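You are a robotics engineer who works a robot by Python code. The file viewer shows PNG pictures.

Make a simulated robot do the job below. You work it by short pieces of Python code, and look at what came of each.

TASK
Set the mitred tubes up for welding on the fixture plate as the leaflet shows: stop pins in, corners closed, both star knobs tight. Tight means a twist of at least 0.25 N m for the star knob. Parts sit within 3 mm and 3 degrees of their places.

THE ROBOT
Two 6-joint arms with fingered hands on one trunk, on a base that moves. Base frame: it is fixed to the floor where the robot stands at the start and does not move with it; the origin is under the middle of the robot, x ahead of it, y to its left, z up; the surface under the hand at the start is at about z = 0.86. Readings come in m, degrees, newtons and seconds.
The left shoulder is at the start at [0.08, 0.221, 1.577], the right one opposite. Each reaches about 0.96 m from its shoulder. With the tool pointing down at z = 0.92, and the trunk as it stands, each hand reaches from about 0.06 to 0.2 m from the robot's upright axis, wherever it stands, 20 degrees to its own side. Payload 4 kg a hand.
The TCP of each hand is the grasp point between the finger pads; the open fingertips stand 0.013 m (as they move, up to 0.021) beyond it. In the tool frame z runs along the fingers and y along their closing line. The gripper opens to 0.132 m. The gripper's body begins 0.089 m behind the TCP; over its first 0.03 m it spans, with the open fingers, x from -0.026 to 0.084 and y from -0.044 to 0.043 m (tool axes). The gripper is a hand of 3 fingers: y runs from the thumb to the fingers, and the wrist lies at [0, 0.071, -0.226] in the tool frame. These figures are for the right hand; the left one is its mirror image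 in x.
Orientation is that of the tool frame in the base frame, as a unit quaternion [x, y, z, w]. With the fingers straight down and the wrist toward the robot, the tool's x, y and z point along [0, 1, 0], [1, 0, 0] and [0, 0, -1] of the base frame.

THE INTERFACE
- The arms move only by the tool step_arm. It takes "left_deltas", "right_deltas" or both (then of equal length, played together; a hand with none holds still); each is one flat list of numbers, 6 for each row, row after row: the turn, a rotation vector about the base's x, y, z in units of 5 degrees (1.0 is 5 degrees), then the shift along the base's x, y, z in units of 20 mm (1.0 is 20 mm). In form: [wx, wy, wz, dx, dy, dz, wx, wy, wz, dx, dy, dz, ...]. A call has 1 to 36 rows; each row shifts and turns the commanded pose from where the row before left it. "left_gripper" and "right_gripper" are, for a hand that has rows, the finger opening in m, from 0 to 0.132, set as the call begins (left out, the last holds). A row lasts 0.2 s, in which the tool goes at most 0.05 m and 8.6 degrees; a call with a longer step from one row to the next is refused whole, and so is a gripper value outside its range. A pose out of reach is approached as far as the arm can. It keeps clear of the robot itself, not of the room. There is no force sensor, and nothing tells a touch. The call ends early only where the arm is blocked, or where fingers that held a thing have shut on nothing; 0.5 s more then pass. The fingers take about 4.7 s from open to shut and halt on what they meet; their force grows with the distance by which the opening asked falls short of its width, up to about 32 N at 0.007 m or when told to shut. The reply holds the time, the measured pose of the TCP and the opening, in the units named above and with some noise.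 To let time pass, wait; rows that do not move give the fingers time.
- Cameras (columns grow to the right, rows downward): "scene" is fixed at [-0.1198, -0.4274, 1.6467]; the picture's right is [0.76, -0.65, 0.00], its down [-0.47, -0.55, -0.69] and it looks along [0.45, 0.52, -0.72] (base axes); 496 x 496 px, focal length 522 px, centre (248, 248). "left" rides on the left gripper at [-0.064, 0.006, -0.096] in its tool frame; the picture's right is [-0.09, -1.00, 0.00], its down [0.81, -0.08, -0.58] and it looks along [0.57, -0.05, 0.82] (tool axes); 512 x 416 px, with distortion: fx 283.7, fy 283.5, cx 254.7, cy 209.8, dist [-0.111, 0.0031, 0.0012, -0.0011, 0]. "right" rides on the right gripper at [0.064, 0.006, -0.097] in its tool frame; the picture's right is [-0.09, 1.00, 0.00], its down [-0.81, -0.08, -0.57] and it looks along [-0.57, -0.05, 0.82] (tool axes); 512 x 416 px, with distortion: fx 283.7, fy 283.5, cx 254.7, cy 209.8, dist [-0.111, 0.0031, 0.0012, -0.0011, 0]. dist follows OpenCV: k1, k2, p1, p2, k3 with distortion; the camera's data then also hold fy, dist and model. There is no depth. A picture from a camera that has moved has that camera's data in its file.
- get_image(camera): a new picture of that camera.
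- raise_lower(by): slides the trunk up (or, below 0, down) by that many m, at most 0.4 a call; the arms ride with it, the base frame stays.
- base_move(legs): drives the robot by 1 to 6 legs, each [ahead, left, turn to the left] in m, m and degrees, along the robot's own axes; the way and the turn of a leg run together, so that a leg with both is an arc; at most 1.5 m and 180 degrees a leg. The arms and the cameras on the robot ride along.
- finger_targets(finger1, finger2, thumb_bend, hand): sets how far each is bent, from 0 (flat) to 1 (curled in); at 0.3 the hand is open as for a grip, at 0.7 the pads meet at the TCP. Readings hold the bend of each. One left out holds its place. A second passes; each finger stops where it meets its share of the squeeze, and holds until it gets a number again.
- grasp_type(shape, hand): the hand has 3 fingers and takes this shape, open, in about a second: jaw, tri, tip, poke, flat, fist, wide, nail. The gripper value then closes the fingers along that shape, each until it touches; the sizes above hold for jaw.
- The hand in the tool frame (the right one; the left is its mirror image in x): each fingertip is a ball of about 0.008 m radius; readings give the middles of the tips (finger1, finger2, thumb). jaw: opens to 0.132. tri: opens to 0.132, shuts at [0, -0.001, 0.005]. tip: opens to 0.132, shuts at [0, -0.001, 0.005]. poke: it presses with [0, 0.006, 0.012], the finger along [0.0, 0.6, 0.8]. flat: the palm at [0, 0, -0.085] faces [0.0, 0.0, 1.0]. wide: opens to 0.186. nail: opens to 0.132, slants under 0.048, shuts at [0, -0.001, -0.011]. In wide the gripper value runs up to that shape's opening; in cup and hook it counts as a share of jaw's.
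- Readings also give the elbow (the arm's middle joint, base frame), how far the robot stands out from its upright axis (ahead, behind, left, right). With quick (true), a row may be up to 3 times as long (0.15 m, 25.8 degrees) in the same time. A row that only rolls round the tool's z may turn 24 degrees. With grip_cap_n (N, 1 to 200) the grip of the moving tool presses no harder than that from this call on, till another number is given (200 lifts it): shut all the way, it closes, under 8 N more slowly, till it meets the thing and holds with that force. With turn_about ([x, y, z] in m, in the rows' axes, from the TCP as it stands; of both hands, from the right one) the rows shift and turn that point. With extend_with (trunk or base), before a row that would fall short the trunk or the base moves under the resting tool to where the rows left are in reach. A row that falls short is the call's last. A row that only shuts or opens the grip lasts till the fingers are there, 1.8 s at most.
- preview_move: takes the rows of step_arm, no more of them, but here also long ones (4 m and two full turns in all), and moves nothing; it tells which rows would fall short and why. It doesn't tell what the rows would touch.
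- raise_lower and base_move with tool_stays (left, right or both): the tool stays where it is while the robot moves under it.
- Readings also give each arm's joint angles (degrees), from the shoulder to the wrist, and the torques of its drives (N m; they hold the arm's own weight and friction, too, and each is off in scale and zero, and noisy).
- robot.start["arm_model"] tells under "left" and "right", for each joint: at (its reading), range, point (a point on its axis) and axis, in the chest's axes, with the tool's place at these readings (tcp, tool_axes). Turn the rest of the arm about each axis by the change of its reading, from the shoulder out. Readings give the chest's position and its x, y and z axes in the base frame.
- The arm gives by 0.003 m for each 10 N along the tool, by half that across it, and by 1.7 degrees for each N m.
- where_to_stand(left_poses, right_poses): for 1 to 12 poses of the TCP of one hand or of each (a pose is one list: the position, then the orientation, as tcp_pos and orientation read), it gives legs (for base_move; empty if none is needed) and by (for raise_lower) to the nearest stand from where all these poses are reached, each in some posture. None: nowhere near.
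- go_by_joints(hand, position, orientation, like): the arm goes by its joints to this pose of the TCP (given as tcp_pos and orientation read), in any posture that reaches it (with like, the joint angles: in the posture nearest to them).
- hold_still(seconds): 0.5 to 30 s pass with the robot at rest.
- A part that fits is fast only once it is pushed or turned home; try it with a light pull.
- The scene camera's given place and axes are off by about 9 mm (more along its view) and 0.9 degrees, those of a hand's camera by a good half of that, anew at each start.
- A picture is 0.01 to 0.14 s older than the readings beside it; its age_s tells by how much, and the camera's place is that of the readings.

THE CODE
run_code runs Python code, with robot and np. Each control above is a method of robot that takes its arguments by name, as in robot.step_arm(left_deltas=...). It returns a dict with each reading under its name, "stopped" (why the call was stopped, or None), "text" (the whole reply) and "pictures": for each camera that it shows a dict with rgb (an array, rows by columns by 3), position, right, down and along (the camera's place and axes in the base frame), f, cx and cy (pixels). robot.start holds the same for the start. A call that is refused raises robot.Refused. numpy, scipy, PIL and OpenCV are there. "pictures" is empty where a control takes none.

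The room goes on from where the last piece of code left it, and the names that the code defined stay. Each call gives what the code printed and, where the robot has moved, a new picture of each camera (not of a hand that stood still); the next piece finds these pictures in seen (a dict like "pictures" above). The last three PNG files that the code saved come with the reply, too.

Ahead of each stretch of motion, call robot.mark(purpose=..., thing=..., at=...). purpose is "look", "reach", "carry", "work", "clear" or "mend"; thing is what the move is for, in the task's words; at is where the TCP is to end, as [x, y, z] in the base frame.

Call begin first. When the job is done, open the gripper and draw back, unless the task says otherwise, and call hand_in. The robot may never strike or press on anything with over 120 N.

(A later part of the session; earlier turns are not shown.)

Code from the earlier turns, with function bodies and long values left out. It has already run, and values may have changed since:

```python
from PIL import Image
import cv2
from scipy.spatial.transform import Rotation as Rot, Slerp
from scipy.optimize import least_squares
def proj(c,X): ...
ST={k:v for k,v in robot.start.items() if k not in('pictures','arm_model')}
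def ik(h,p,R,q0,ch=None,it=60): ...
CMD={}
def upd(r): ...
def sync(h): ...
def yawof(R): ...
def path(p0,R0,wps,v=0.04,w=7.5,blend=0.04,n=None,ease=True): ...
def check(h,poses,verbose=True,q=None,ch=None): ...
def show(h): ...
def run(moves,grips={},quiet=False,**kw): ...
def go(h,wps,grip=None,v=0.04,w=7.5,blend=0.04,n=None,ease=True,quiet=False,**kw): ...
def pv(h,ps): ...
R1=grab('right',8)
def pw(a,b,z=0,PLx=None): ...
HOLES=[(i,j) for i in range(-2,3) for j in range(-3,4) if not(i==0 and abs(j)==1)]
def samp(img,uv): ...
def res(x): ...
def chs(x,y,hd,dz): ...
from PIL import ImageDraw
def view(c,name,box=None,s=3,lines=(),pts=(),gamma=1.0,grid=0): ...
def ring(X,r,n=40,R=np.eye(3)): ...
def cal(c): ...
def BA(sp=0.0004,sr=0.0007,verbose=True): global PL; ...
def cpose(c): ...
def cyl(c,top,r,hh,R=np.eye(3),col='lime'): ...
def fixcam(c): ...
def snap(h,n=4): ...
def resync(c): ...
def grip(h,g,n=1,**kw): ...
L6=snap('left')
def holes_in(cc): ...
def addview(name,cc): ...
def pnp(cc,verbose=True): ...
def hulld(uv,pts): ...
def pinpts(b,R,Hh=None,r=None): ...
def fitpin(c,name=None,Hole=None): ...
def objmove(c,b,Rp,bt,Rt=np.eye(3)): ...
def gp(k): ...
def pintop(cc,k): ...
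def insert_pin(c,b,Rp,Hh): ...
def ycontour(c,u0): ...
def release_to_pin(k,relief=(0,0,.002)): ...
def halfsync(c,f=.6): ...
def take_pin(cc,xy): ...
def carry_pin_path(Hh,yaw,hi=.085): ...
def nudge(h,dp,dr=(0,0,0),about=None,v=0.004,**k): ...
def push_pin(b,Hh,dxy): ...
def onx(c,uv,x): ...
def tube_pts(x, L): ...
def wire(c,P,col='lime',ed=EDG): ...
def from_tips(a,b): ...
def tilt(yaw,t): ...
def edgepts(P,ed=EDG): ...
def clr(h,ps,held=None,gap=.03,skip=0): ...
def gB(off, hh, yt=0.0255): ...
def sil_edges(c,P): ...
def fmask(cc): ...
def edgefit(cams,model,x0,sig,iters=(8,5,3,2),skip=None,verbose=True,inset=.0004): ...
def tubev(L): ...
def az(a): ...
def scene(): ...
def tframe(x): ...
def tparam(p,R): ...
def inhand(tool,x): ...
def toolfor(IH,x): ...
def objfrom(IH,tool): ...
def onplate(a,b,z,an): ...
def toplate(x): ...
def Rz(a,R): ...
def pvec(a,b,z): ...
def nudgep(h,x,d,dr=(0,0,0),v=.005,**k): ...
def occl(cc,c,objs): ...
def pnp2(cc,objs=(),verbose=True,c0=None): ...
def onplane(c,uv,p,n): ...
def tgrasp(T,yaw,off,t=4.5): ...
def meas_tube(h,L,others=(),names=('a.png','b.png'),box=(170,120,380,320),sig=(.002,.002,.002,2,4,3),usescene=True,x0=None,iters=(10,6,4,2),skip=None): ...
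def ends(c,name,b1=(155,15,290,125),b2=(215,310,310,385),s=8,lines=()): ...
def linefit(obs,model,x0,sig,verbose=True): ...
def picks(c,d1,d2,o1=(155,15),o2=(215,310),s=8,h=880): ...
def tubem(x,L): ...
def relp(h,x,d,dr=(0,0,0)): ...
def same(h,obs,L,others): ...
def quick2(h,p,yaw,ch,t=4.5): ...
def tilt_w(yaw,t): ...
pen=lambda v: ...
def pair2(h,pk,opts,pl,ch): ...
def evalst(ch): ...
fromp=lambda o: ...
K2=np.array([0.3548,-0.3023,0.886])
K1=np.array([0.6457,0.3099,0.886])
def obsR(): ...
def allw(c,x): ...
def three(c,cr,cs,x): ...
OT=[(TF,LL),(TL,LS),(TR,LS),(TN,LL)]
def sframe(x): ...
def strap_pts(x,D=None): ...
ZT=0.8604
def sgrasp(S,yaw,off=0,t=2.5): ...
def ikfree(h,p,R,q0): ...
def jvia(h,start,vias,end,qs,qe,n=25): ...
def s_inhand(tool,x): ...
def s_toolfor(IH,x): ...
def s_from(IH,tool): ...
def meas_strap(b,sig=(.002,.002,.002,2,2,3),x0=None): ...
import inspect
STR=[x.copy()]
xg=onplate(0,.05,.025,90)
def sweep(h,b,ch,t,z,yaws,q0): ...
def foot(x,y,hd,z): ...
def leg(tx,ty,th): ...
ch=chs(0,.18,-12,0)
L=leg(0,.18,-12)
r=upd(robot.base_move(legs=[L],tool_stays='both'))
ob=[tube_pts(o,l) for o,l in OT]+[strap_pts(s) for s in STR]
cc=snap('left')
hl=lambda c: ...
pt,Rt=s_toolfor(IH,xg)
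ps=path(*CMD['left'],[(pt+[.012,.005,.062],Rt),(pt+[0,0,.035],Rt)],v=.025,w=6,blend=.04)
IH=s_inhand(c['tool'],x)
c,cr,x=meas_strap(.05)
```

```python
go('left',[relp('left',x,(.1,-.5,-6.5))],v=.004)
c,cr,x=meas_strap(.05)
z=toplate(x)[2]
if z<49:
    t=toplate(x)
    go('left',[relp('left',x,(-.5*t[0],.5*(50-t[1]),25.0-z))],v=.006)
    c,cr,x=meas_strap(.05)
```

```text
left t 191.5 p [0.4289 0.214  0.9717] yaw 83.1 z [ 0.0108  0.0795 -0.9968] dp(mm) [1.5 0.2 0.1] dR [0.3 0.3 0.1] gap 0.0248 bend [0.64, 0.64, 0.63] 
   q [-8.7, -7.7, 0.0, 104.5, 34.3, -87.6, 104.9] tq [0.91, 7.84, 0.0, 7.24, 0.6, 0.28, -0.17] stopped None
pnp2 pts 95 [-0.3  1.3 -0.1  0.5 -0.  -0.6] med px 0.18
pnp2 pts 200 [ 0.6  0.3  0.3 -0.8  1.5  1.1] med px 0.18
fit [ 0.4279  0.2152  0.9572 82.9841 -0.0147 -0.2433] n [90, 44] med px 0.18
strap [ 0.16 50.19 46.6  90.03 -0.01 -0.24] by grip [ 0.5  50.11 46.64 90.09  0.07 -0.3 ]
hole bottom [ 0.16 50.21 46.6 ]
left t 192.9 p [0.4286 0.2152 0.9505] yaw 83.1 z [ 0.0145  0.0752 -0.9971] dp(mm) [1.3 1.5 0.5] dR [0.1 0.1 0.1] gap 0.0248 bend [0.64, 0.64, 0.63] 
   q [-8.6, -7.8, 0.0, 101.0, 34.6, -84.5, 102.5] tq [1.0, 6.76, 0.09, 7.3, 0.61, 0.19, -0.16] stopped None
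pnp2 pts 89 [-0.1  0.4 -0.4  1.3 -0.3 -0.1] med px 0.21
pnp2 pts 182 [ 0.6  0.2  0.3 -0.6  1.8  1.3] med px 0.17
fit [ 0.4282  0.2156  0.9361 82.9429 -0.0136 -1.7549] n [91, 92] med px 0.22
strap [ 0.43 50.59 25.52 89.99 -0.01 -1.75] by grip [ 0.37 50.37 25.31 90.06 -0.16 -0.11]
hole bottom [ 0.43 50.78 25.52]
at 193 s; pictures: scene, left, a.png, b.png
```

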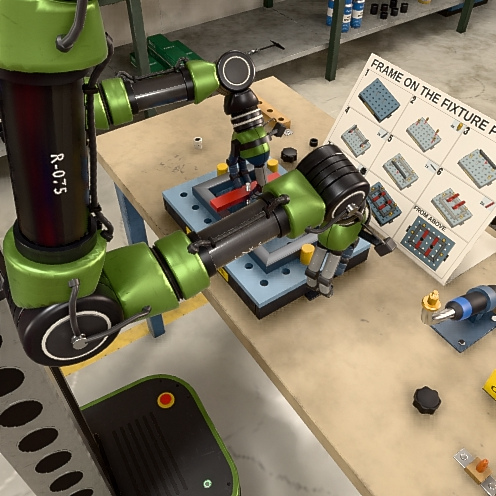

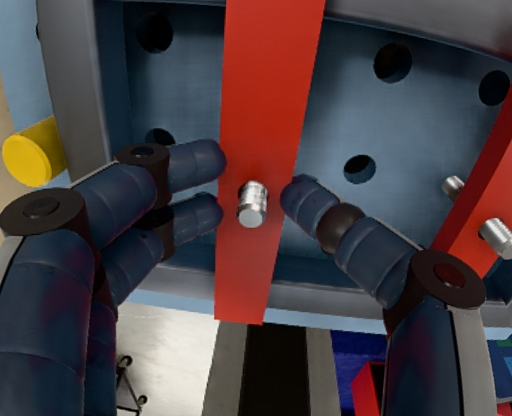

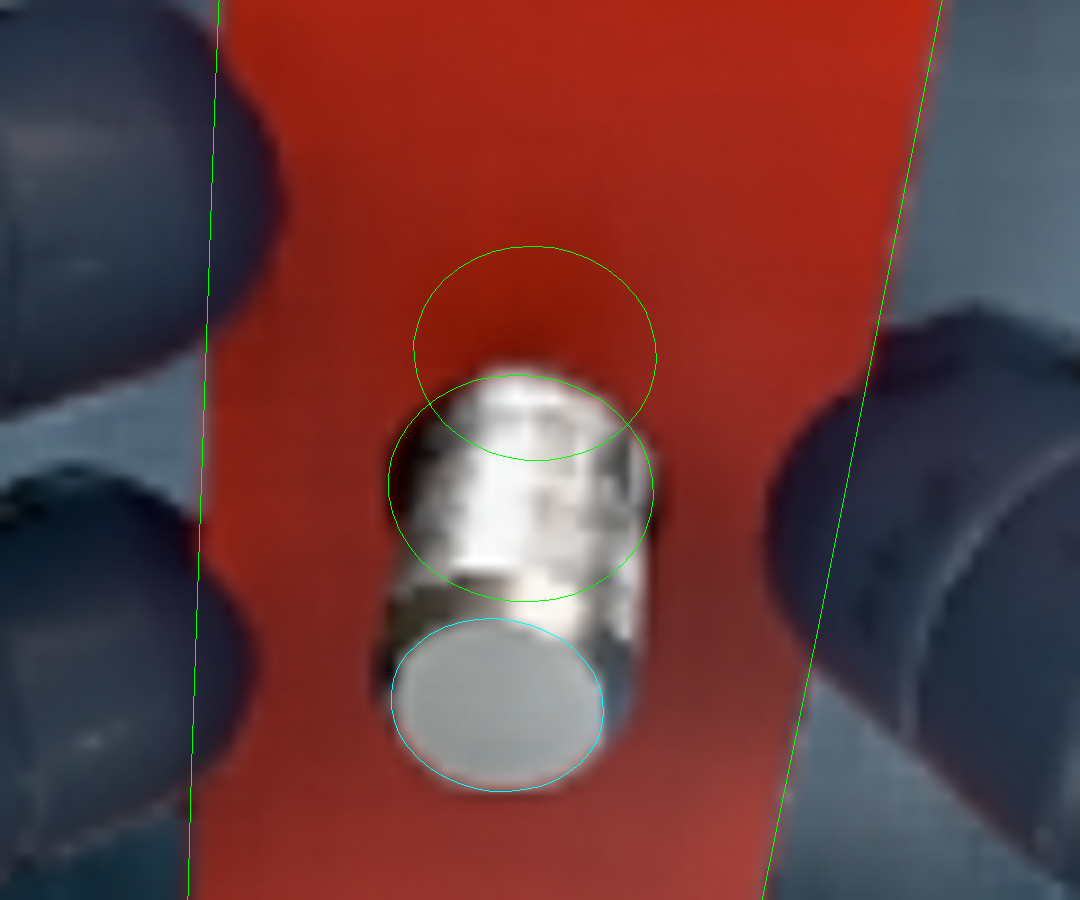

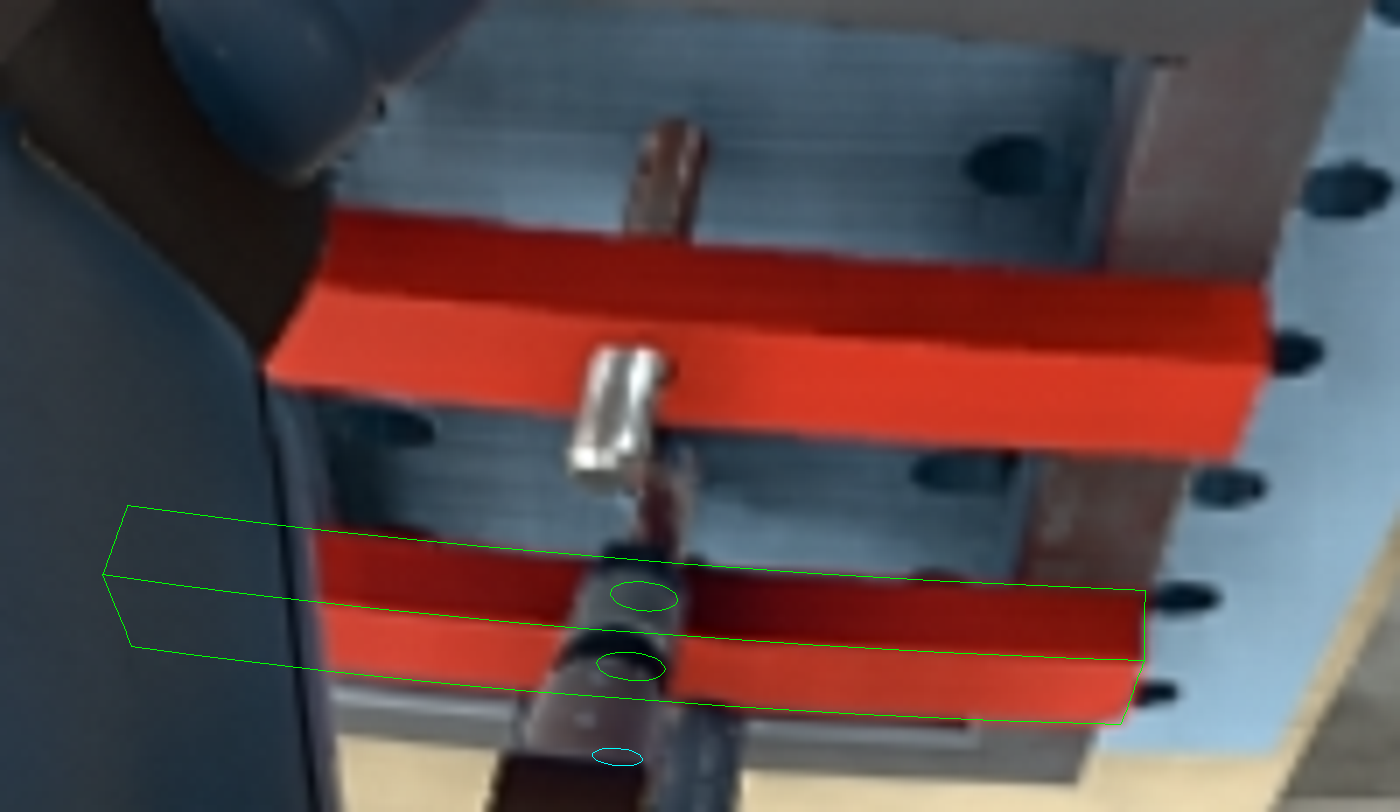

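```python
robot.mark(purpose='clear',thing='second clamp strap',at=list(CMD['left'][0]+[0,0,.06]))
go('left',[relp('left',x,(0,-.2,-.3))],grip=.042,n=6)
c,cr,x=meas_strap(.05,x0=x); STR.append(x.copy())
cs=scene()
def star(p,ph,r0=.0185,dr=.0015,R=np.eye(3),n=85):
    th=np.linspace(0,2*np.pi,n); r=r0+dr*np.cos(7*(th-np.radians(ph)))
    return np.array(p)+np.c_[r*np.cos(th),r*np.sin(th),0*th]@R.T
def ortho(c,p,half=.035,res=.0001,gamma=.5):
    g=np.arange(-half,half,res); X,Y=np.meshgrid(g,-g); P=np.c_[p[0]+X.ravel(),p[1]+Y.ravel(),np.full(X.size,p[2])]
    u=proj(c,P).reshape(*X.shape,2).astype('f4'); im=cv2.remap(c['rgb'].astype('f4'),u[...,0],u[...,1],cv2.INTER_CUBIC)
    return (255*(np.clip(im,0,255)/255)**gamma).astype('u1')
print(K1,K2)
Image.fromarray(np.hstack([ortho(cs,K1),ortho(cs,K2)])).save('c.png')
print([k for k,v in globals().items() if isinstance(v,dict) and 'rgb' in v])
```

```text
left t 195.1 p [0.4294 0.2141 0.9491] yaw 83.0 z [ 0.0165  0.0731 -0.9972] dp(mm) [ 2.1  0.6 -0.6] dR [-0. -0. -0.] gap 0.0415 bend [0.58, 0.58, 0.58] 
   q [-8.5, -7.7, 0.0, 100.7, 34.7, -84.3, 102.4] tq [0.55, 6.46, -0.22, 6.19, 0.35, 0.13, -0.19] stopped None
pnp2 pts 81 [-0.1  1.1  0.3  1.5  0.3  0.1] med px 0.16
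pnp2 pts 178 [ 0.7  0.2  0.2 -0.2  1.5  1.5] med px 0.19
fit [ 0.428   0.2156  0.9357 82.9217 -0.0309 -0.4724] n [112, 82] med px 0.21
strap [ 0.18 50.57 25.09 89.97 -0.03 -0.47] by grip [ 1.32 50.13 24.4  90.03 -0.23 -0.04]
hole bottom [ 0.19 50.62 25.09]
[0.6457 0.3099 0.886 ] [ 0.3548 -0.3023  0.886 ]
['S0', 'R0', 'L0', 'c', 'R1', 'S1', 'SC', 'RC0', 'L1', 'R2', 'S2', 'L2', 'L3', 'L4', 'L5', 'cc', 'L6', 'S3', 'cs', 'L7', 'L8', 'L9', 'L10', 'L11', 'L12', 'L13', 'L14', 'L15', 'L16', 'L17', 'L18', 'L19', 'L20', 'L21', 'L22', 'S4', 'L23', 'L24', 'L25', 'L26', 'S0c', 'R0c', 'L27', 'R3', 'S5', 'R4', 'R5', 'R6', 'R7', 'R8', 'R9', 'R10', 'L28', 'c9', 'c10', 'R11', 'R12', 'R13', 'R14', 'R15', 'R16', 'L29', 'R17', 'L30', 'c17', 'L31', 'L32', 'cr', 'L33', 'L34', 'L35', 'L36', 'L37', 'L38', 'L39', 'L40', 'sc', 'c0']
at 195 s; pictures: scene, left, a.png, b.png, c.png
```

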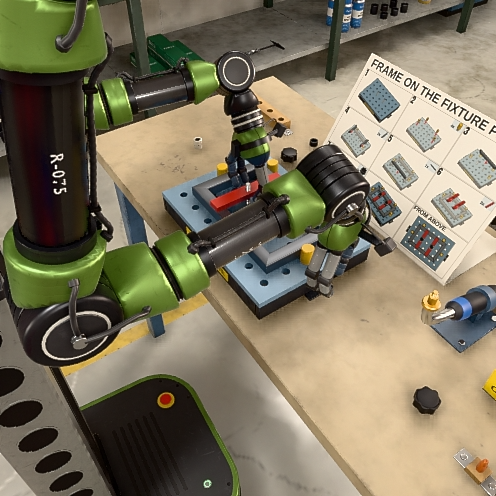

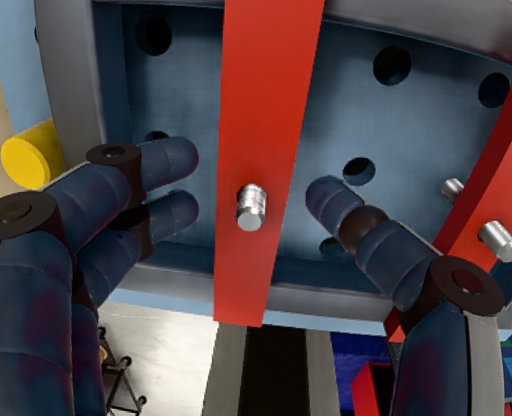

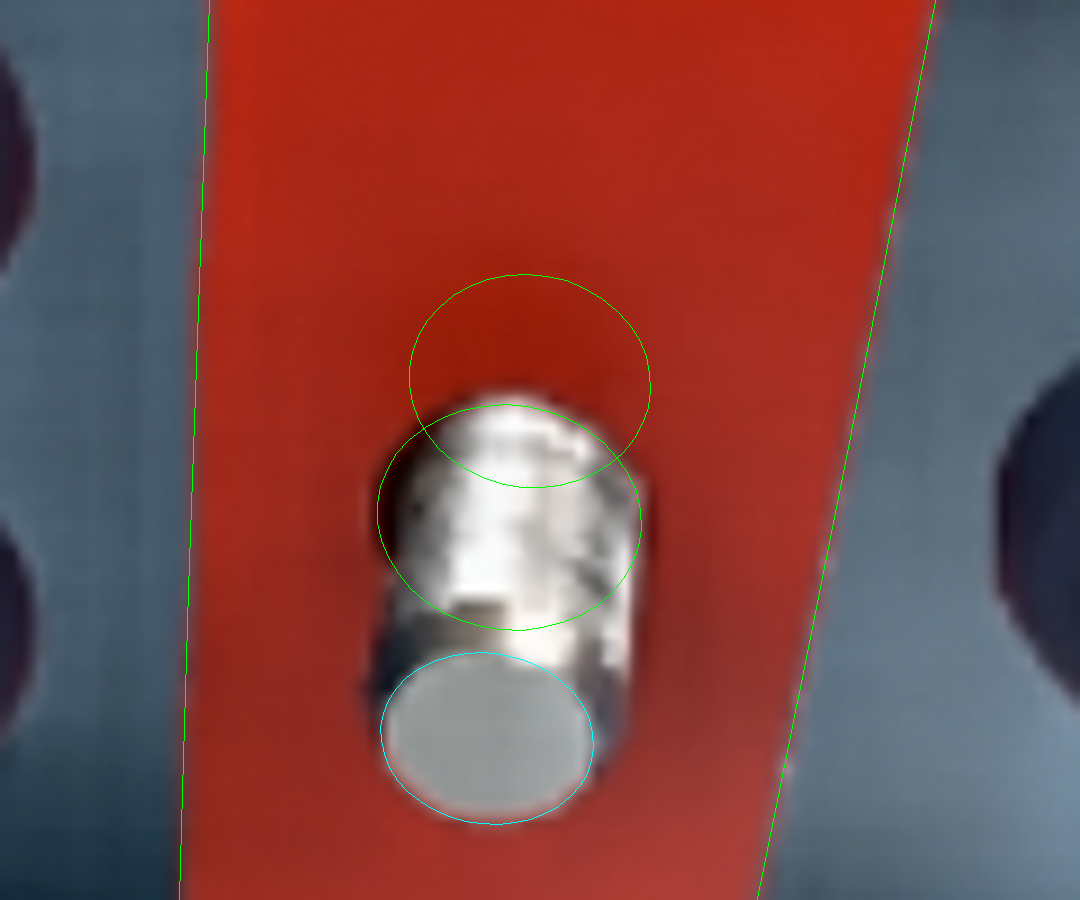

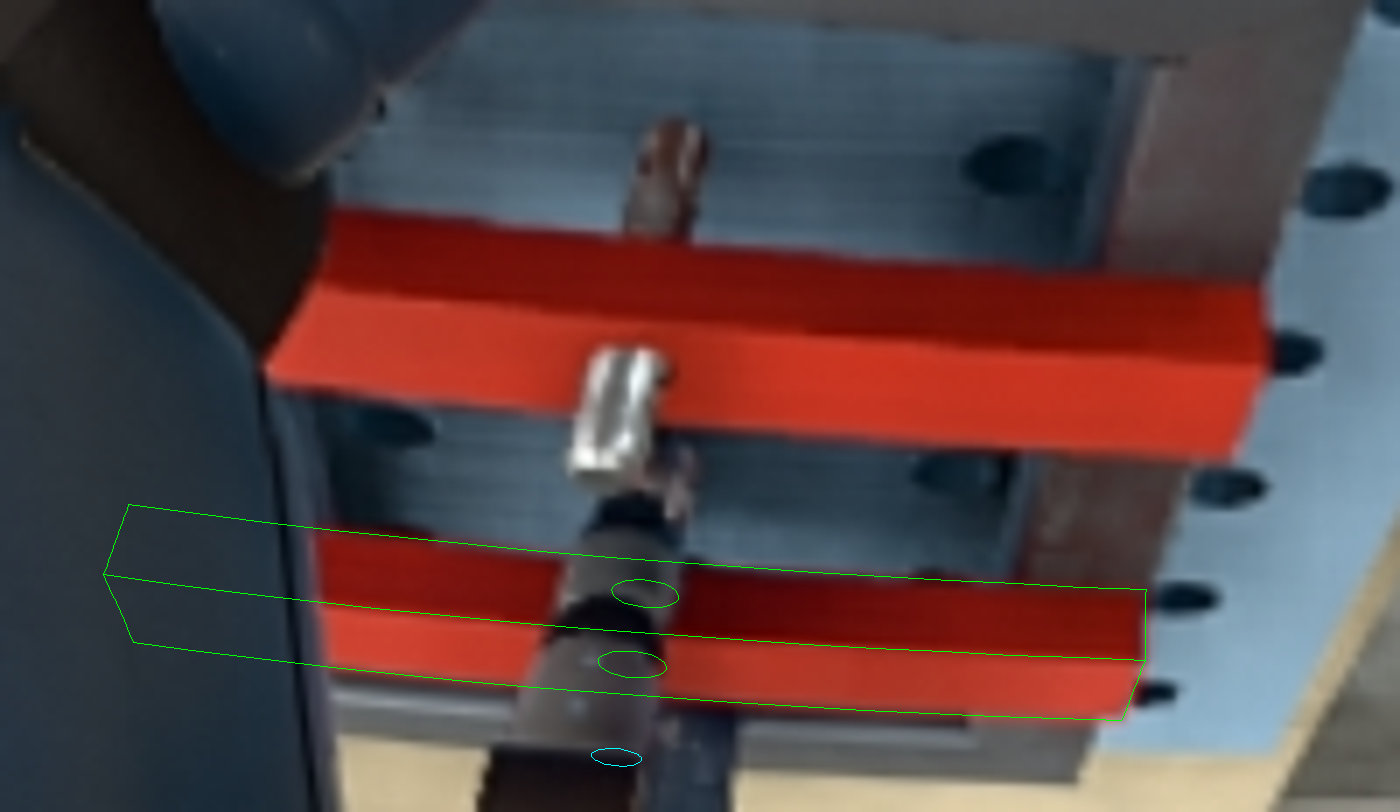

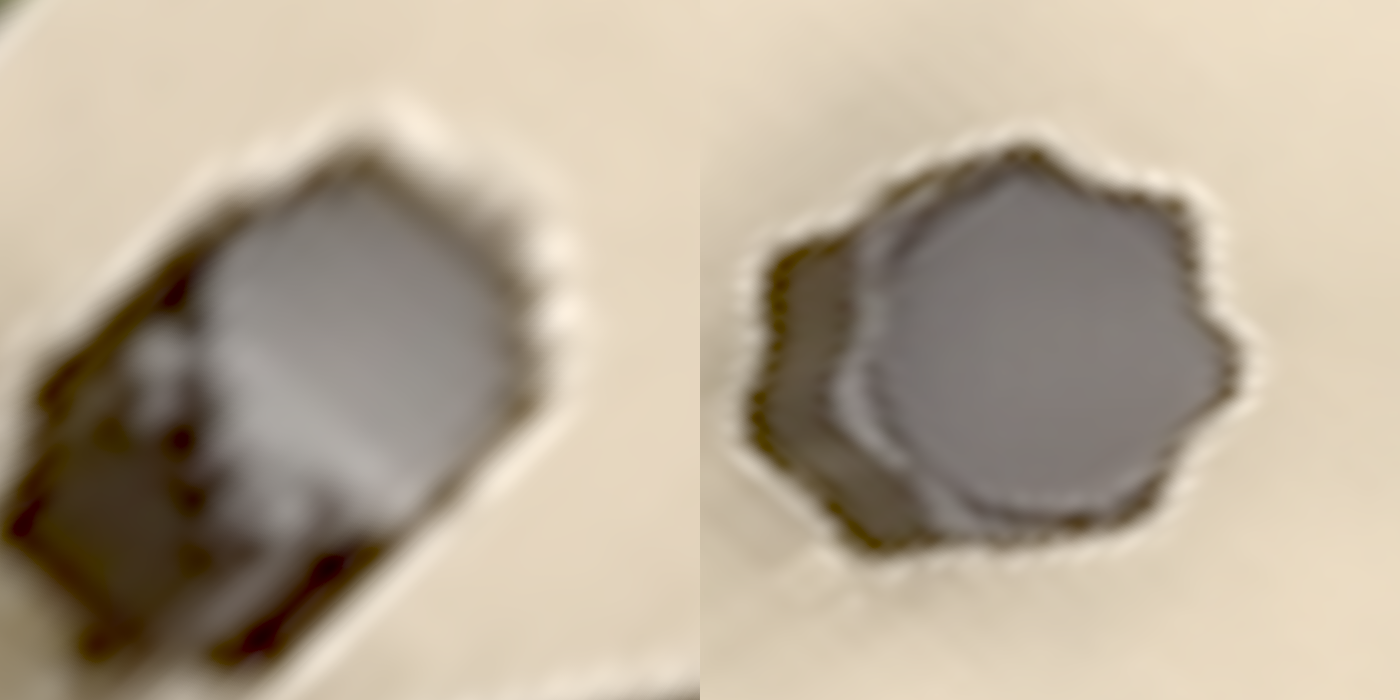

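```python
names=[k for k,v in list(globals().items()) if isinstance(v,dict) and 'rgb' in v and k[0] in 'LR' and k[1:].isdigit()]
tiles=[];info=[]
for k in names:
    v=globals()[k]
    try: cq=cal(v)
    except Exception as e: continue
    for nm,K in (('K1',K1),('K2',K2)):
        u=proj(cq,np.array(K)); d=np.linalg.norm(cq['position']-K)
        if 15<u[0]<497 and 15<u[1]<400 and d<.5 and not fmask(cq)[int(u[1]),int(u[0])]:
            h=int(.035/d*284); im=view(cq,None,(u[0]-h,u[1]-h,u[0]+h,u[1]+h),150/h,gamma=.5).resize((300,300)); ImageDraw.Draw(im).text((4,4),k+nm,fill='red'); tiles.append(np.array(im)); info.append((k,nm,round(d,2)))
print(info)
while len(tiles)%4: tiles.append(0*tiles[0])
Image.fromarray(np.vstack([np.hstack(tiles[i:i+4]) for i in range(0,len(tiles),4)])).save('a.png')
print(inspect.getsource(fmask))
```

```text
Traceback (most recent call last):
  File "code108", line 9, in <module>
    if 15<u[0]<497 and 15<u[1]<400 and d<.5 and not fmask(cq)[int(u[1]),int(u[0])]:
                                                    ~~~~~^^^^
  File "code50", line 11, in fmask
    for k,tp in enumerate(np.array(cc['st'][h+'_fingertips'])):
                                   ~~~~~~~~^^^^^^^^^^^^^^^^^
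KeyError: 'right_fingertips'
at 195 s; pictures: none, as the robot has not moved
```

```python
tiles=[];info=[]
for k in names:
    v=globals()[k]
    try: cq=cal(v)
    except Exception as e: continue
    for nm,K in (('K1',K1),('K2',K2)):
        u=proj(cq,np.array(K)); d=np.linalg.norm(cq['position']-K)
        if 15<u[0]<497 and 15<u[1]<400 and d<.5:
            try:
                if fmask(cq)[int(u[1]),int(u[0])]: continue
            except KeyError: pass
            h=int(.035/d*284); im=view(cq,None,(u[0]-h,u[1]-h,u[0]+h,u[1]+h),150/h,gamma=.5).resize((300,300)); ImageDraw.Draw(im).text((4,4),k+nm,fill='red'); tiles.append(np.array(im)); info.append((k,nm,round(d,2)))
print(info)
while len(tiles)%4: tiles.append(0*tiles[0])
Image.fromarray(np.vstack([np.hstack(tiles[i:i+4]) for i in range(0,len(tiles),4)])).save('a.png')
```

```text
[('R0', 'K2', np.float64(0.47)), ('R1', 'K1', np.float64(0.42)), ('L6', 'K1', np.float64(0.31)), ('L7', 'K1', np.float64(0.3)), ('L8', 'K1', np.float64(0.29)), ('L9', 'K1', np.float64(0.29)), ('R11', 'K2', np.float64(0.15))]
at 195 s; pictures: a.png
```

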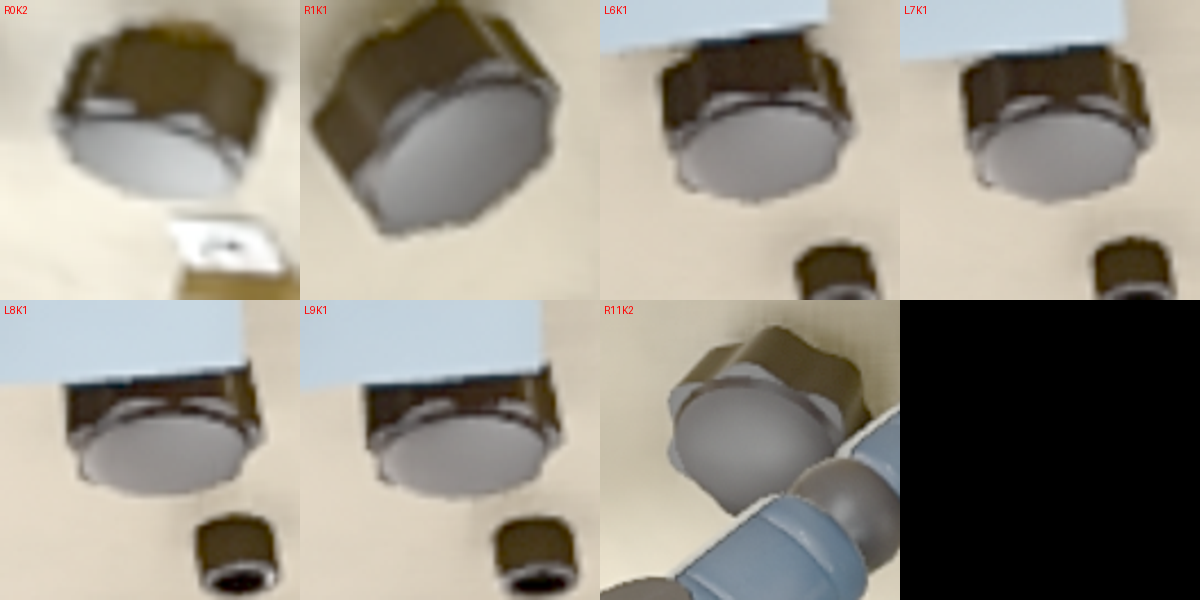

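```python
p0,R0_=CMD['left']; Rg=tilt(138.5,4)
pg=np.r_[K1[:2],ZT+.0165]-Rg@[0,0,.004]; hov=pg+[0,0,.045]
wps=[(p0+[0,0,.06],R0_),(np.array([.55,.285,1.005]),tilt(118,4)),(hov+[-.005,0,.06],Rg),(hov,Rg)]
ps=path(p0,R0_,wps,v=.035,w=7.5,blend=.05)
pv('left',ps); clr('left',ps+[(pg,Rg)],gap=.056)
for p,R in ps: print(np.round(p,3),round(yawof(R)))
```

```text
left n 13 maxerr 0.0 min [ -8.  -8.   0.  66.  23. -91. 104.] max [  8.  18.   0. 108.  35. -56. 138.] end [  8.  18.   0.  66.  25. -56. 134.]
max step (np.float64(7.136850297519983), np.float64(0.03298896406061867))
every row is in reach
left fingertips at the last pose, as now bent (base frame): [[0.634, 0.339, 0.923], [0.618, 0.321, 0.923], [0.67, 0.291, 0.92]]
{'leaf': 'hand 22@13', 'stud': 'hand 8@0', 'pin': 'hand 34@0', 'plate': 'hand 10@13', 'torch': 'hand 372@0'}
[0.427 0.213 0.966] 83
[0.431 0.215 0.994] 83
[0.447 0.225 1.006] 87
[0.467 0.237 1.008] 94
[0.492 0.251 1.007] 102
[0.517 0.266 1.006] 109
[0.543 0.278 1.004] 116
[0.572 0.29  1.   ] 123
[0.603 0.299 0.994] 130
[0.627 0.306 0.983] 137
[0.643 0.31  0.959] 138
[0.645 0.31  0.936] 138
[0.646 0.31  0.926] 138
at 195 s; pictures: scene
```

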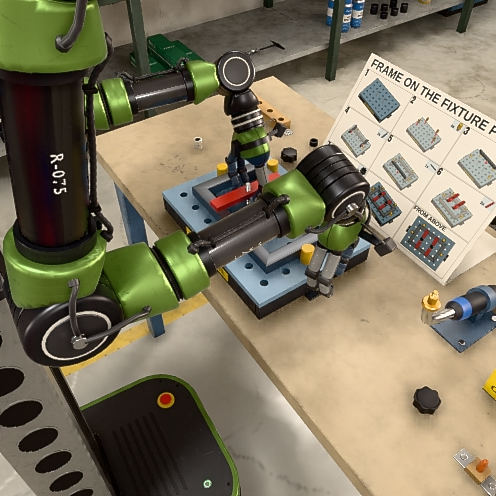

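```python
robot.mark(purpose='reach',thing='star knob',at=list(pg))
run({'left':ps},{'left':.054})
LK=snap('left'); c=cal(LK)
u=proj(c,np.array(K1))
view(c,'a.png',(u[0]-60,u[1]-60,u[0]+60,u[1]+60),8,[proj(c,star(np.r_[K1[:2],z],138.5)) for z in (.884,.870)],gamma=.6)
Image.fromarray(ortho(c,np.r_[K1[:2],.884])).save('b.png')
```

```text
left t 198.2 p [0.6473 0.3114 0.9251] yaw 138.7 z [-0.0574  0.0443 -0.9974] dp(mm) [ 1.4  1.7 -0.8] dR [-0.1  0.3  0.2] gap 0.0531 bend [0.54, 0.54, 0.54] 
   q [7.5, 17.2, 0.0, 66.6, 25.2, -56.6, 134.1] tq [0.21, 14.48, -0.06, 6.01, 0.09, 0.35, -0.14] stopped None
at 198 s; pictures: scene, left, a.png, b.png
```

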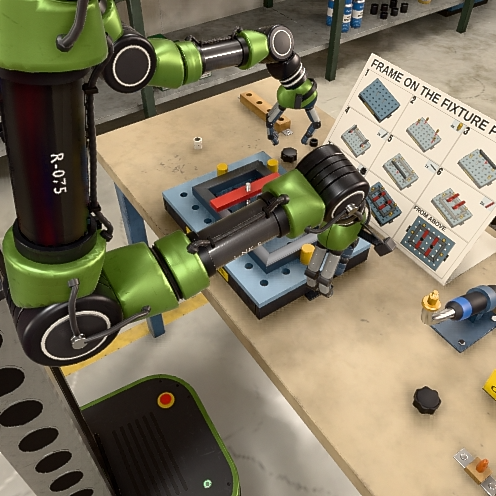

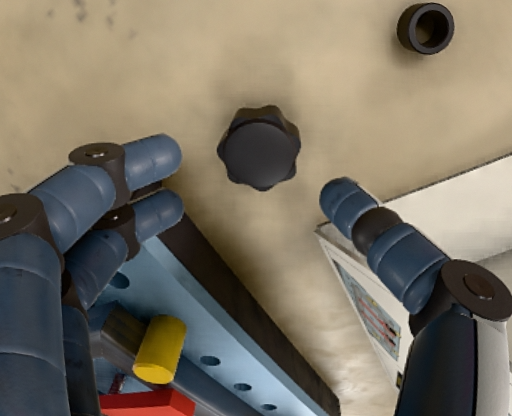

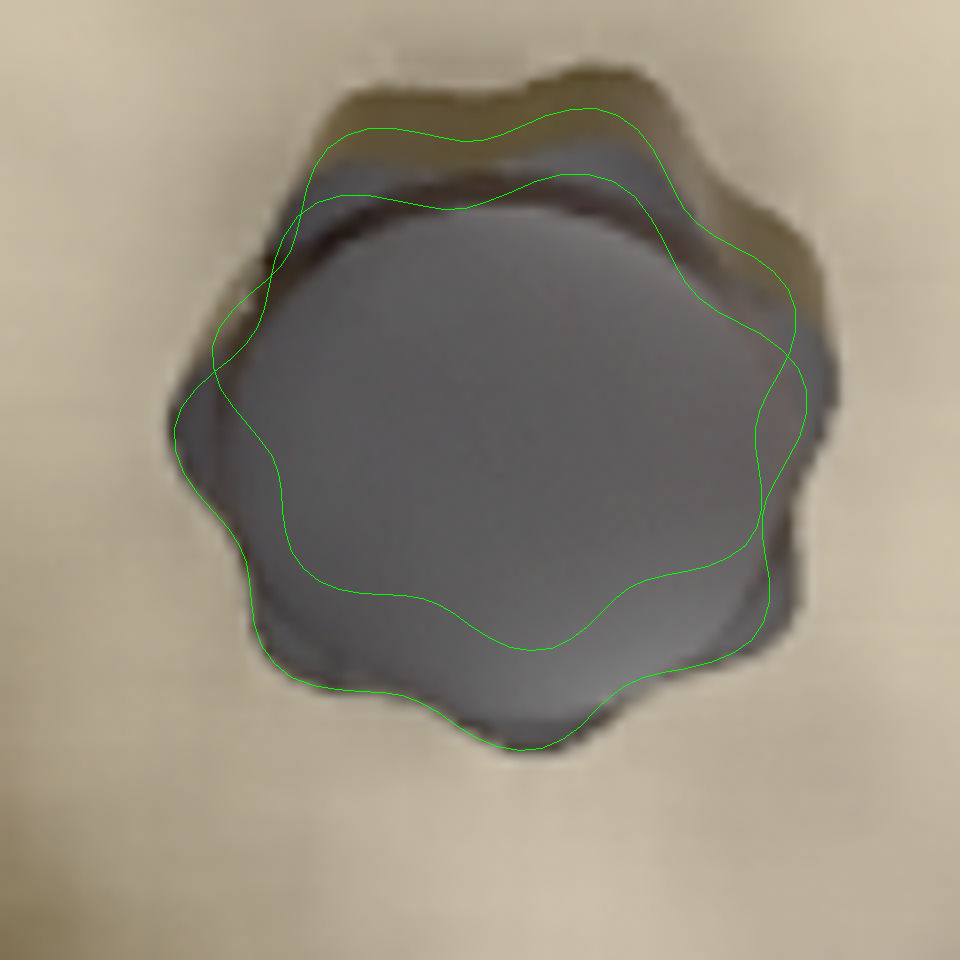

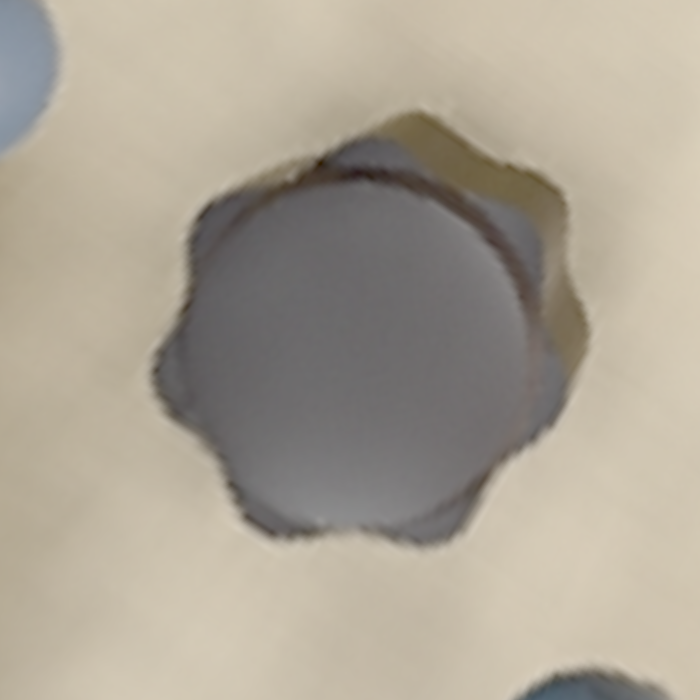

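```python
KS=np.array([.0193,.0016,.008,.0235,.0175,.026,.010])  # r0,dr,z1,z2,rcap,ztop,rhub
def kR(x): return Rot.from_rotvec(np.radians([x[4],x[5],0])).as_matrix()
def krings(x,S=None,full=True):
    S=KS if S is None else S; R=kR(x); p=np.array(x[:3])+[0,0,.016]-R[:,2]*.016; z=R[:,2]
    o=[star(p+z*t,x[3],S[0],S[1],R,141) for t in np.linspace(S[2],S[3],9 if full else 2)]
    return o+[star(p+z*S[5],0,S[4],0,R),star(p,0,S[6],0,R)]+([star(p+z*.004,0,S[6],0,R)] if full else [])
def ksil(c,x,u0,th,S=None):
    o=[]
    for rg in krings(x,S):
        d=proj(c,rg)-u0; e=np.c_[np.cos(th),np.sin(th)]; cr_=d[:,1][None]*e[:,:1]-d[:,0][None]*e[:,1:]; al=e@d.T
        m=cr_[:,:-1]*cr_[:,1:]<=0; t=cr_[:,:-1]/(cr_[:,:-1]-cr_[:,1:]+1e-12); o.append(np.where(m,al[:,:-1]*(1-t)+al[:,1:]*t,-1).max(1))
    return np.max(o,0)
def kfit(cams,x0,sig,ssig=None,iters=(6,3,2),verbose=True,thr=8):
    x0=np.r_[x0,KS]; sig=np.r_[sig,np.zeros(7)+1e-9 if ssig is None else ssig]; fr=sig>1e-8; x=x0.copy()
    IM=[cv2.GaussianBlur(c['rgb'].astype('f4'),(0,0),.6) for c in cams]; MS=[]
    for c in cams:
        try: MS.append(fmask(c)|c.get('mask',0))
        except KeyError: MS.append(np.zeros(c['rgb'].shape[:2],'u1'))
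    for W in iters:
        M=[]
        for c,im,mk in zip(cams,IM,MS):
            u0=proj(c,x[:3]+[0,0,.016]); rp=.02/np.linalg.norm(c['position']-x[:3])*c['f']; th=np.linspace(0,2*np.pi,int(max(24,rp*3)),endpoint=False)
            r=ksil(c,x,u0,th,x[6:]); T=[];Ro=[]; Wc=min(W,max(1.5,rp*.2))
            for a,ri in zip(th,r):
                e=np.array([np.cos(a),np.sin(a)]); u=u0+e*ri
                if not(3<u[0]<im.shape[1]-4 and 3<u[1]<im.shape[0]-4) or mk[int(u[1]),int(u[0])]: continue
                ss=np.arange(-Wc-1,Wc+1.01,.25); col=samp(im,u+np.outer(ss,e)); dc=col[4:]-col[:-4]; gr=np.linalg.norm(dc,axis=1)*np.sign(dc.sum(1)); k=gr.argmax()
                if gr[k]<thr or k<2 or k>len(gr)-3: continue
                w=gr[k-2:k+3]-gr[k-2:k+3].min()*.9; T.append(a); Ro.append(ri+(ss[2:-2][k-2:k+3]*w).sum()/w.sum())
            if T: M.append((c,u0,np.array(T),np.array(Ro)))
        def X(z): y=x0.copy(); y[fr]+=z*sig[fr]; return y
        def res(z): y=X(z); return np.concatenate([(ksil(c,y,u0,T,y[6:])-Ro)/.5 for c,u0,T,Ro in M])
        fs=max(1,W/2); rob=lambda r:np.sign(r)*np.sqrt(np.log1p((r/fs)**2))*fs
        s=least_squares(lambda z:np.r_[rob(res(z))*.6,z],((x-x0)/sig)[fr],diff_step=None,x_scale=1.); x=X(s.x)
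    if verbose: print('kfit',x[:6],'n',[len(m[2]) for m in M],'med px %.2f'%(np.median(np.abs(res(s.x)))*.5),'' if ssig is None else x[6:]*1e3)
    return x if ssig is not None else x[:6]
def ktile(c,x,size=450,half=.035,extra=(),gamma=.6):
    u=proj(c,x[:3]+[0,0,.014]); h=int(half/np.linalg.norm(c['position']-x[:3])*c['f'])
    return np.array(view(c,None,(u[0]-h,u[1]-h,u[0]+h,u[1]+h),size/2/h,[proj(c,r) for r in krings(x,None,False)]+list(extra),gamma=gamma).resize((size,size)))
cams=[c,cal(R1),cal(L6),scene()]
y=kfit(cams,np.r_[K1[:2]+.001,ZT,138.5,0,0],[.003,.003,1e-9,8,1e-9,1e-9],[.002,.001,.003,.003,.001,.002,.002])
KS0=KS.copy(); KS=y[6:]; k1=y[:6]
Image.fromarray(np.vstack([np.hstack([ktile(q,k1) for q in cams[:2]]),np.hstack([ktile(q,k1) for q in cams[2:]])])).save('a.png')
```

```text
kfit [  0.6471   0.3105   0.8604 138.6924   0.       0.    ] n [103, 37, 50, 24] med px 0.27 [19.7153  1.3407  7.7101 24.5286 17.3886 25.8209  9.5496]
at 198 s; pictures: a.png
```

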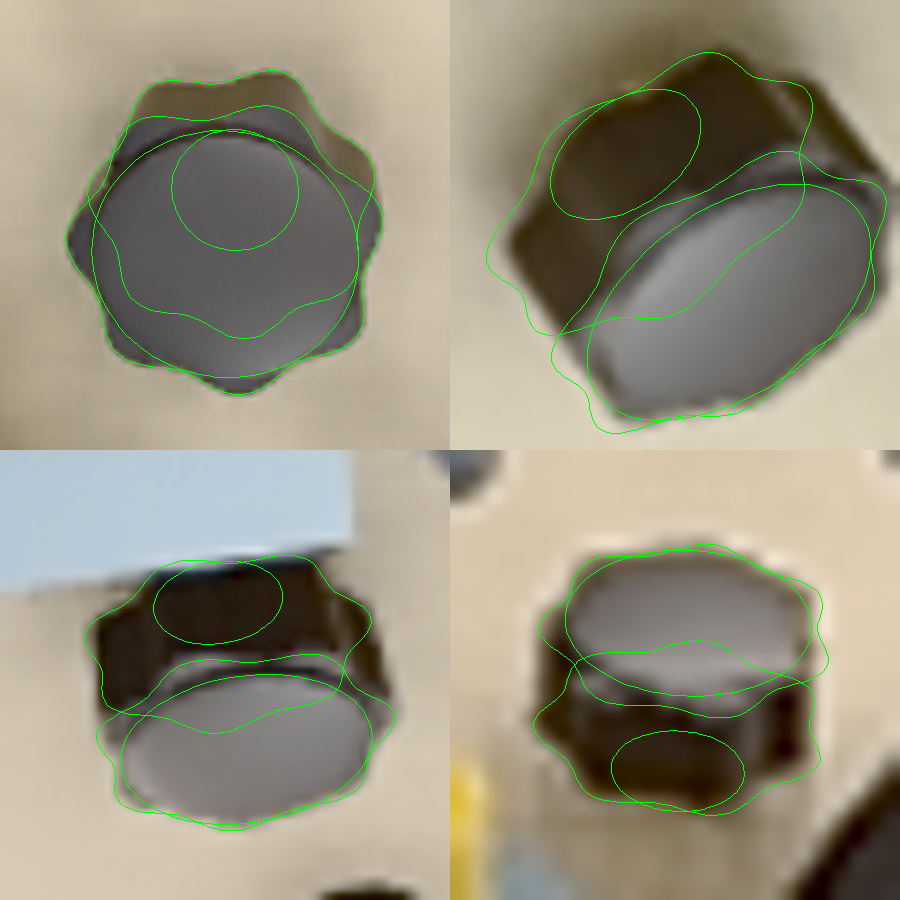

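```python
pg=np.r_[k1[:2],ZT+.0140]-Rg@[0,0,.004]
go('left',[(pg-[.001,.001,0],Rg)],v=.015)
LK2=snap('left'); c2=cal(LK2)
y=kfit([c2,c],k1,[.003,.003,1e-9,8,1e-9,1e-9],[.001,.001,.001,.001,.001,.001,1e-9])
xk=kfit([c2],k1,[.003,.003,.001,8,1e-9,1e-9])
def k_inhand(tool,x): p=np.array(x[:3])+[0,0,.016]; return tool[1].T@(p-tool[0]),tool[1].T@kR(x)@Rot.from_euler('z',x[3],degrees=True).as_matrix()
print(k_inhand(c2['tool'],xk)[0]*1e3,ST['left_fingertips'])
Image.fromarray(ktile(c2,xk,900,.04)).save('a.png')
```

```text
left t 199.5 p [0.6471 0.3106 0.8801] yaw 138.7 z [-0.0574  0.0443 -0.9974] dp(mm) [0.8 1.3 1.7] dR [-0.1  0.3  0.2] gap 0.0531 bend [0.54, 0.54, 0.54] 
   q [7.5, 20.1, 0.0, 54.7, 28.4, -48.5, 128.9] tq [1.1, 14.42, -0.11, 5.49, 0.25, 0.37, -0.2] stopped None
kfit [  0.6472   0.311    0.8604 138.6931   0.       0.    ] n [139, 103] med px 0.32 [19.2439  1.3684  9.8176 26.7508 17.3886 25.8209  9.5496]
kfit [  0.6463   0.3102   0.8608 138.8668   0.       0.    ] n [138] med px 0.20 
[0.798  0.0418 3.3691] [[-0.0116, 0.0352, 0.0049], [0.0119, 0.035, 0.0048], [-0.0004, -0.0362, 0.0033]]
at 199 s; pictures: scene, left, a.png
```

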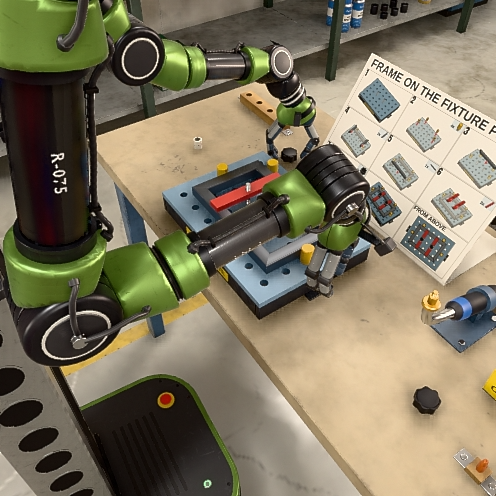

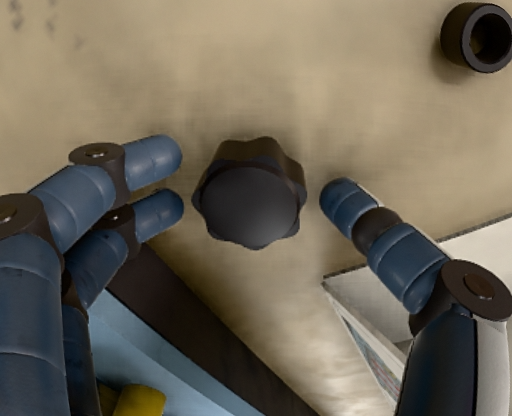

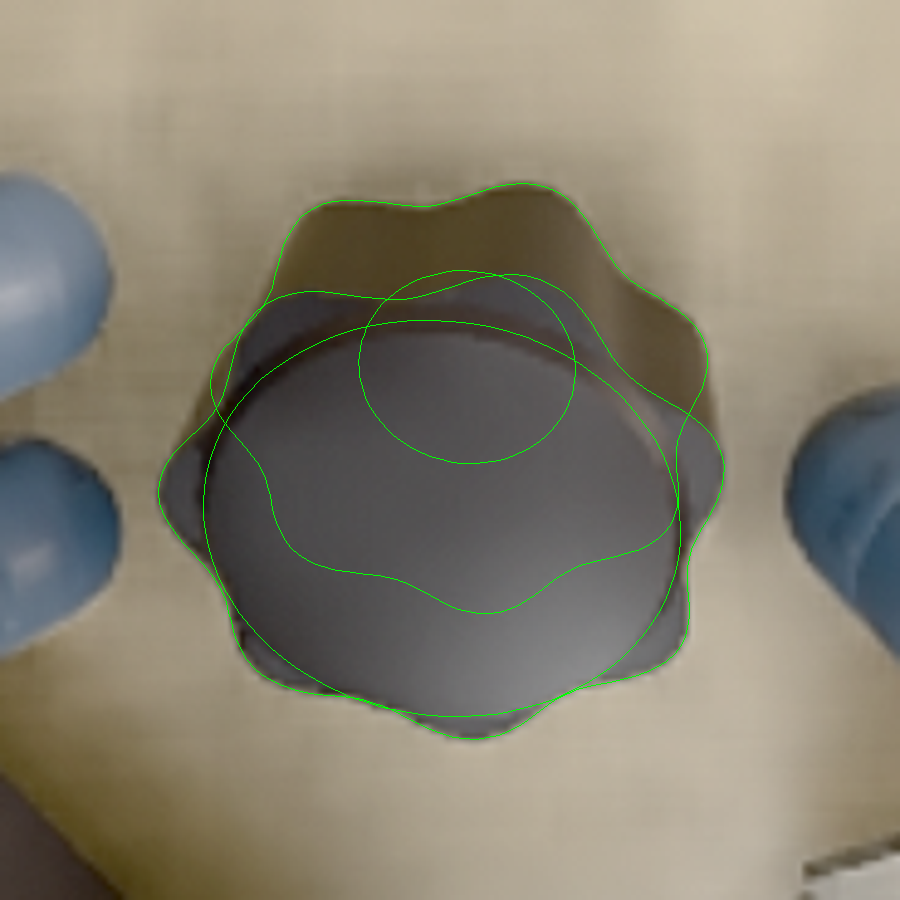

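```python
p,R=CMD['left']
run({'left':[(p+R@[.0005,-.0007,0],R)]*6},{'left':.026})
LK3=snap('left'); c3=cal(LK3)
xk=kfit([c3],xk,[.003,.003,.002,8,3,3])
KH=k_inhand(c3['tool'],xk); print(KH[0]*1e3,ST['left_fingertips'])
Image.fromarray(ktile(c3,xk,900,.04)).save('a.png')
```

```text
left t 201.2 p [0.6486 0.3108 0.88  ] yaw 138.7 z [-0.0574  0.0443 -0.9974] dp(mm) [2.1 2.3 1.7] dR [-0.1  0.3  0.2] gap 0.0362 bend [0.6, 0.6, 0.6] 
   q [7.4, 20.3, 0.0, 54.0, 28.5, -48.1, 128.9] tq [0.5, 14.76, -0.04, 6.17, 0.23, 0.28, -0.13] stopped None
kfit [  0.6461   0.3117   0.8632 138.081   -0.6611  -1.0562] n [90] med px 0.20 
[0.6266 2.5432 0.8844] [[-0.0118, 0.0252, 0.0039], [0.0119, 0.0244, 0.005], [0.0006, -0.023, 0.0022]]
at 201 s; pictures: scene, left, a.png
```

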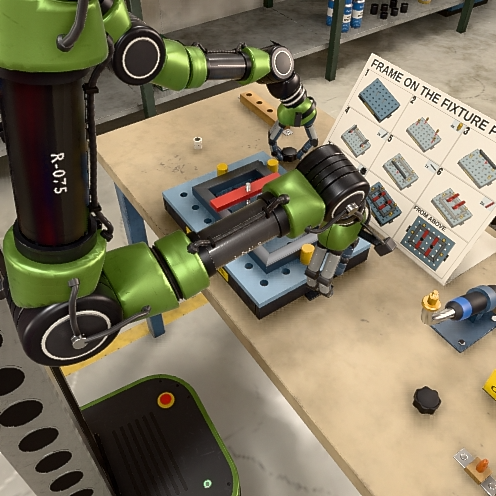

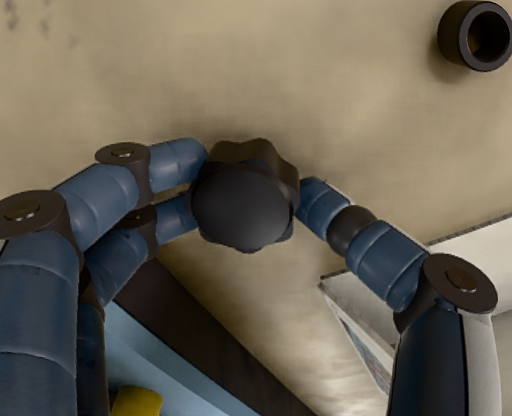

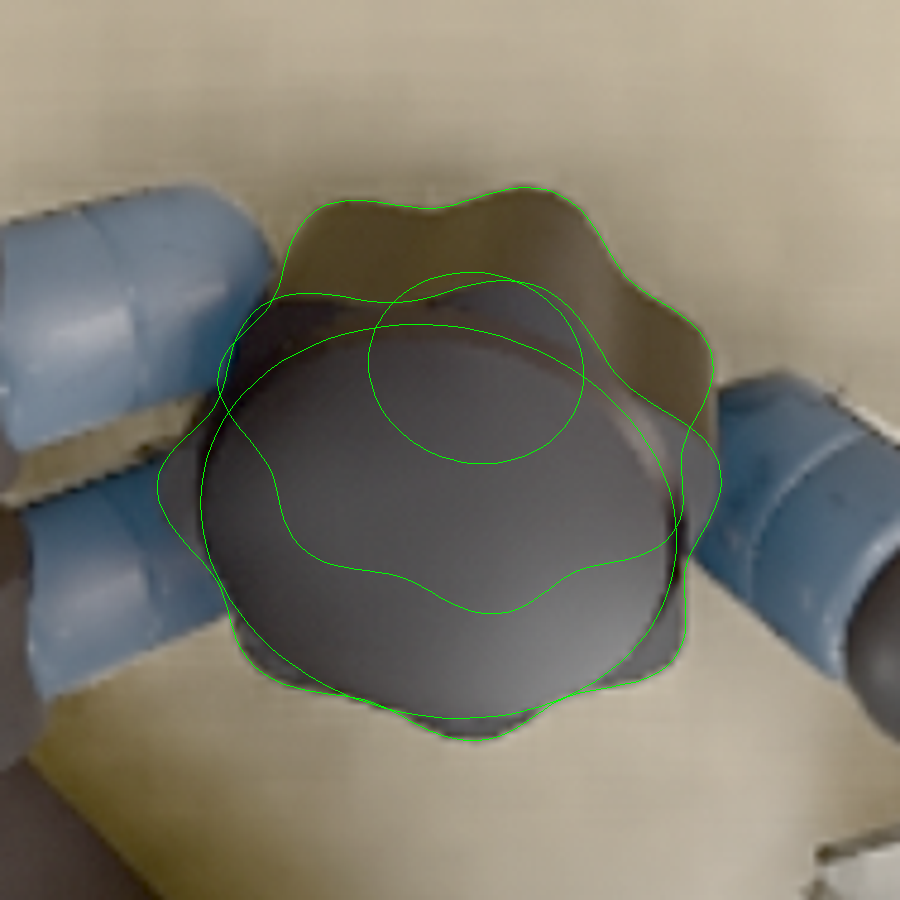

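```python
def k_from(KH,tool):
    p=tool[0]+tool[1]@KH[0]; R=tool[1]@KH[1]; z=R[:,2]; ax=np.cross([0,0,1],z); rv=ax/max(np.linalg.norm(ax),1e-9)*np.arccos(min(1,z[2]))
    Q=Rot.from_rotvec(rv).as_matrix().T@R
    return np.r_[p-[0,0,.016],np.degrees(np.arctan2(Q[1,0],Q[0,0])),np.degrees(rv[:2])]
def k_tool(KH,b,z,yaw):
    R=KH[1].T; R=Rz(yaw-yawof(R),R); return pw(0,b,z+.016)-R@KH[0],R
for b in (.05,-.05):
    q=np.array([-15,10,0,70,10,-50,160.]); o=[]
    for yw in np.arange(160,-30,-10):
        q1,e=ik('left',*k_tool(KH,b,.048,yw),q)
        if e<1e-3: q=q1; o.append((int(yw),int(q[0]),int(q[5]),int(q[6])))
    print(b,o)
```

```text
0.05 [(140, -14, -63, 165), (130, -13, -65, 152), (120, -11, -69, 141), (110, -10, -73, 130), (100, -10, -79, 121), (90, -9, -84, 112), (80, -9, -90, 103), (70, -9, -95, 95), (60, -9, -101, 87), (50, -9, -106, 78), (40, -10, -111, 70)]
-0.05 [(130, -28, -63, 169), (120, -27, -65, 157), (110, -26, -68, 145), (100, -25, -72, 135), (90, -24, -76, 125), (80, -24, -81, 115), (70, -23, -87, 107), (60, -23, -92, 98), (50, -23, -98, 90), (40, -23, -103, 82), (30, -24, -108, 73), (20, -24, -113, 65)]
at 201 s; pictures: none, as the robot has not moved
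```

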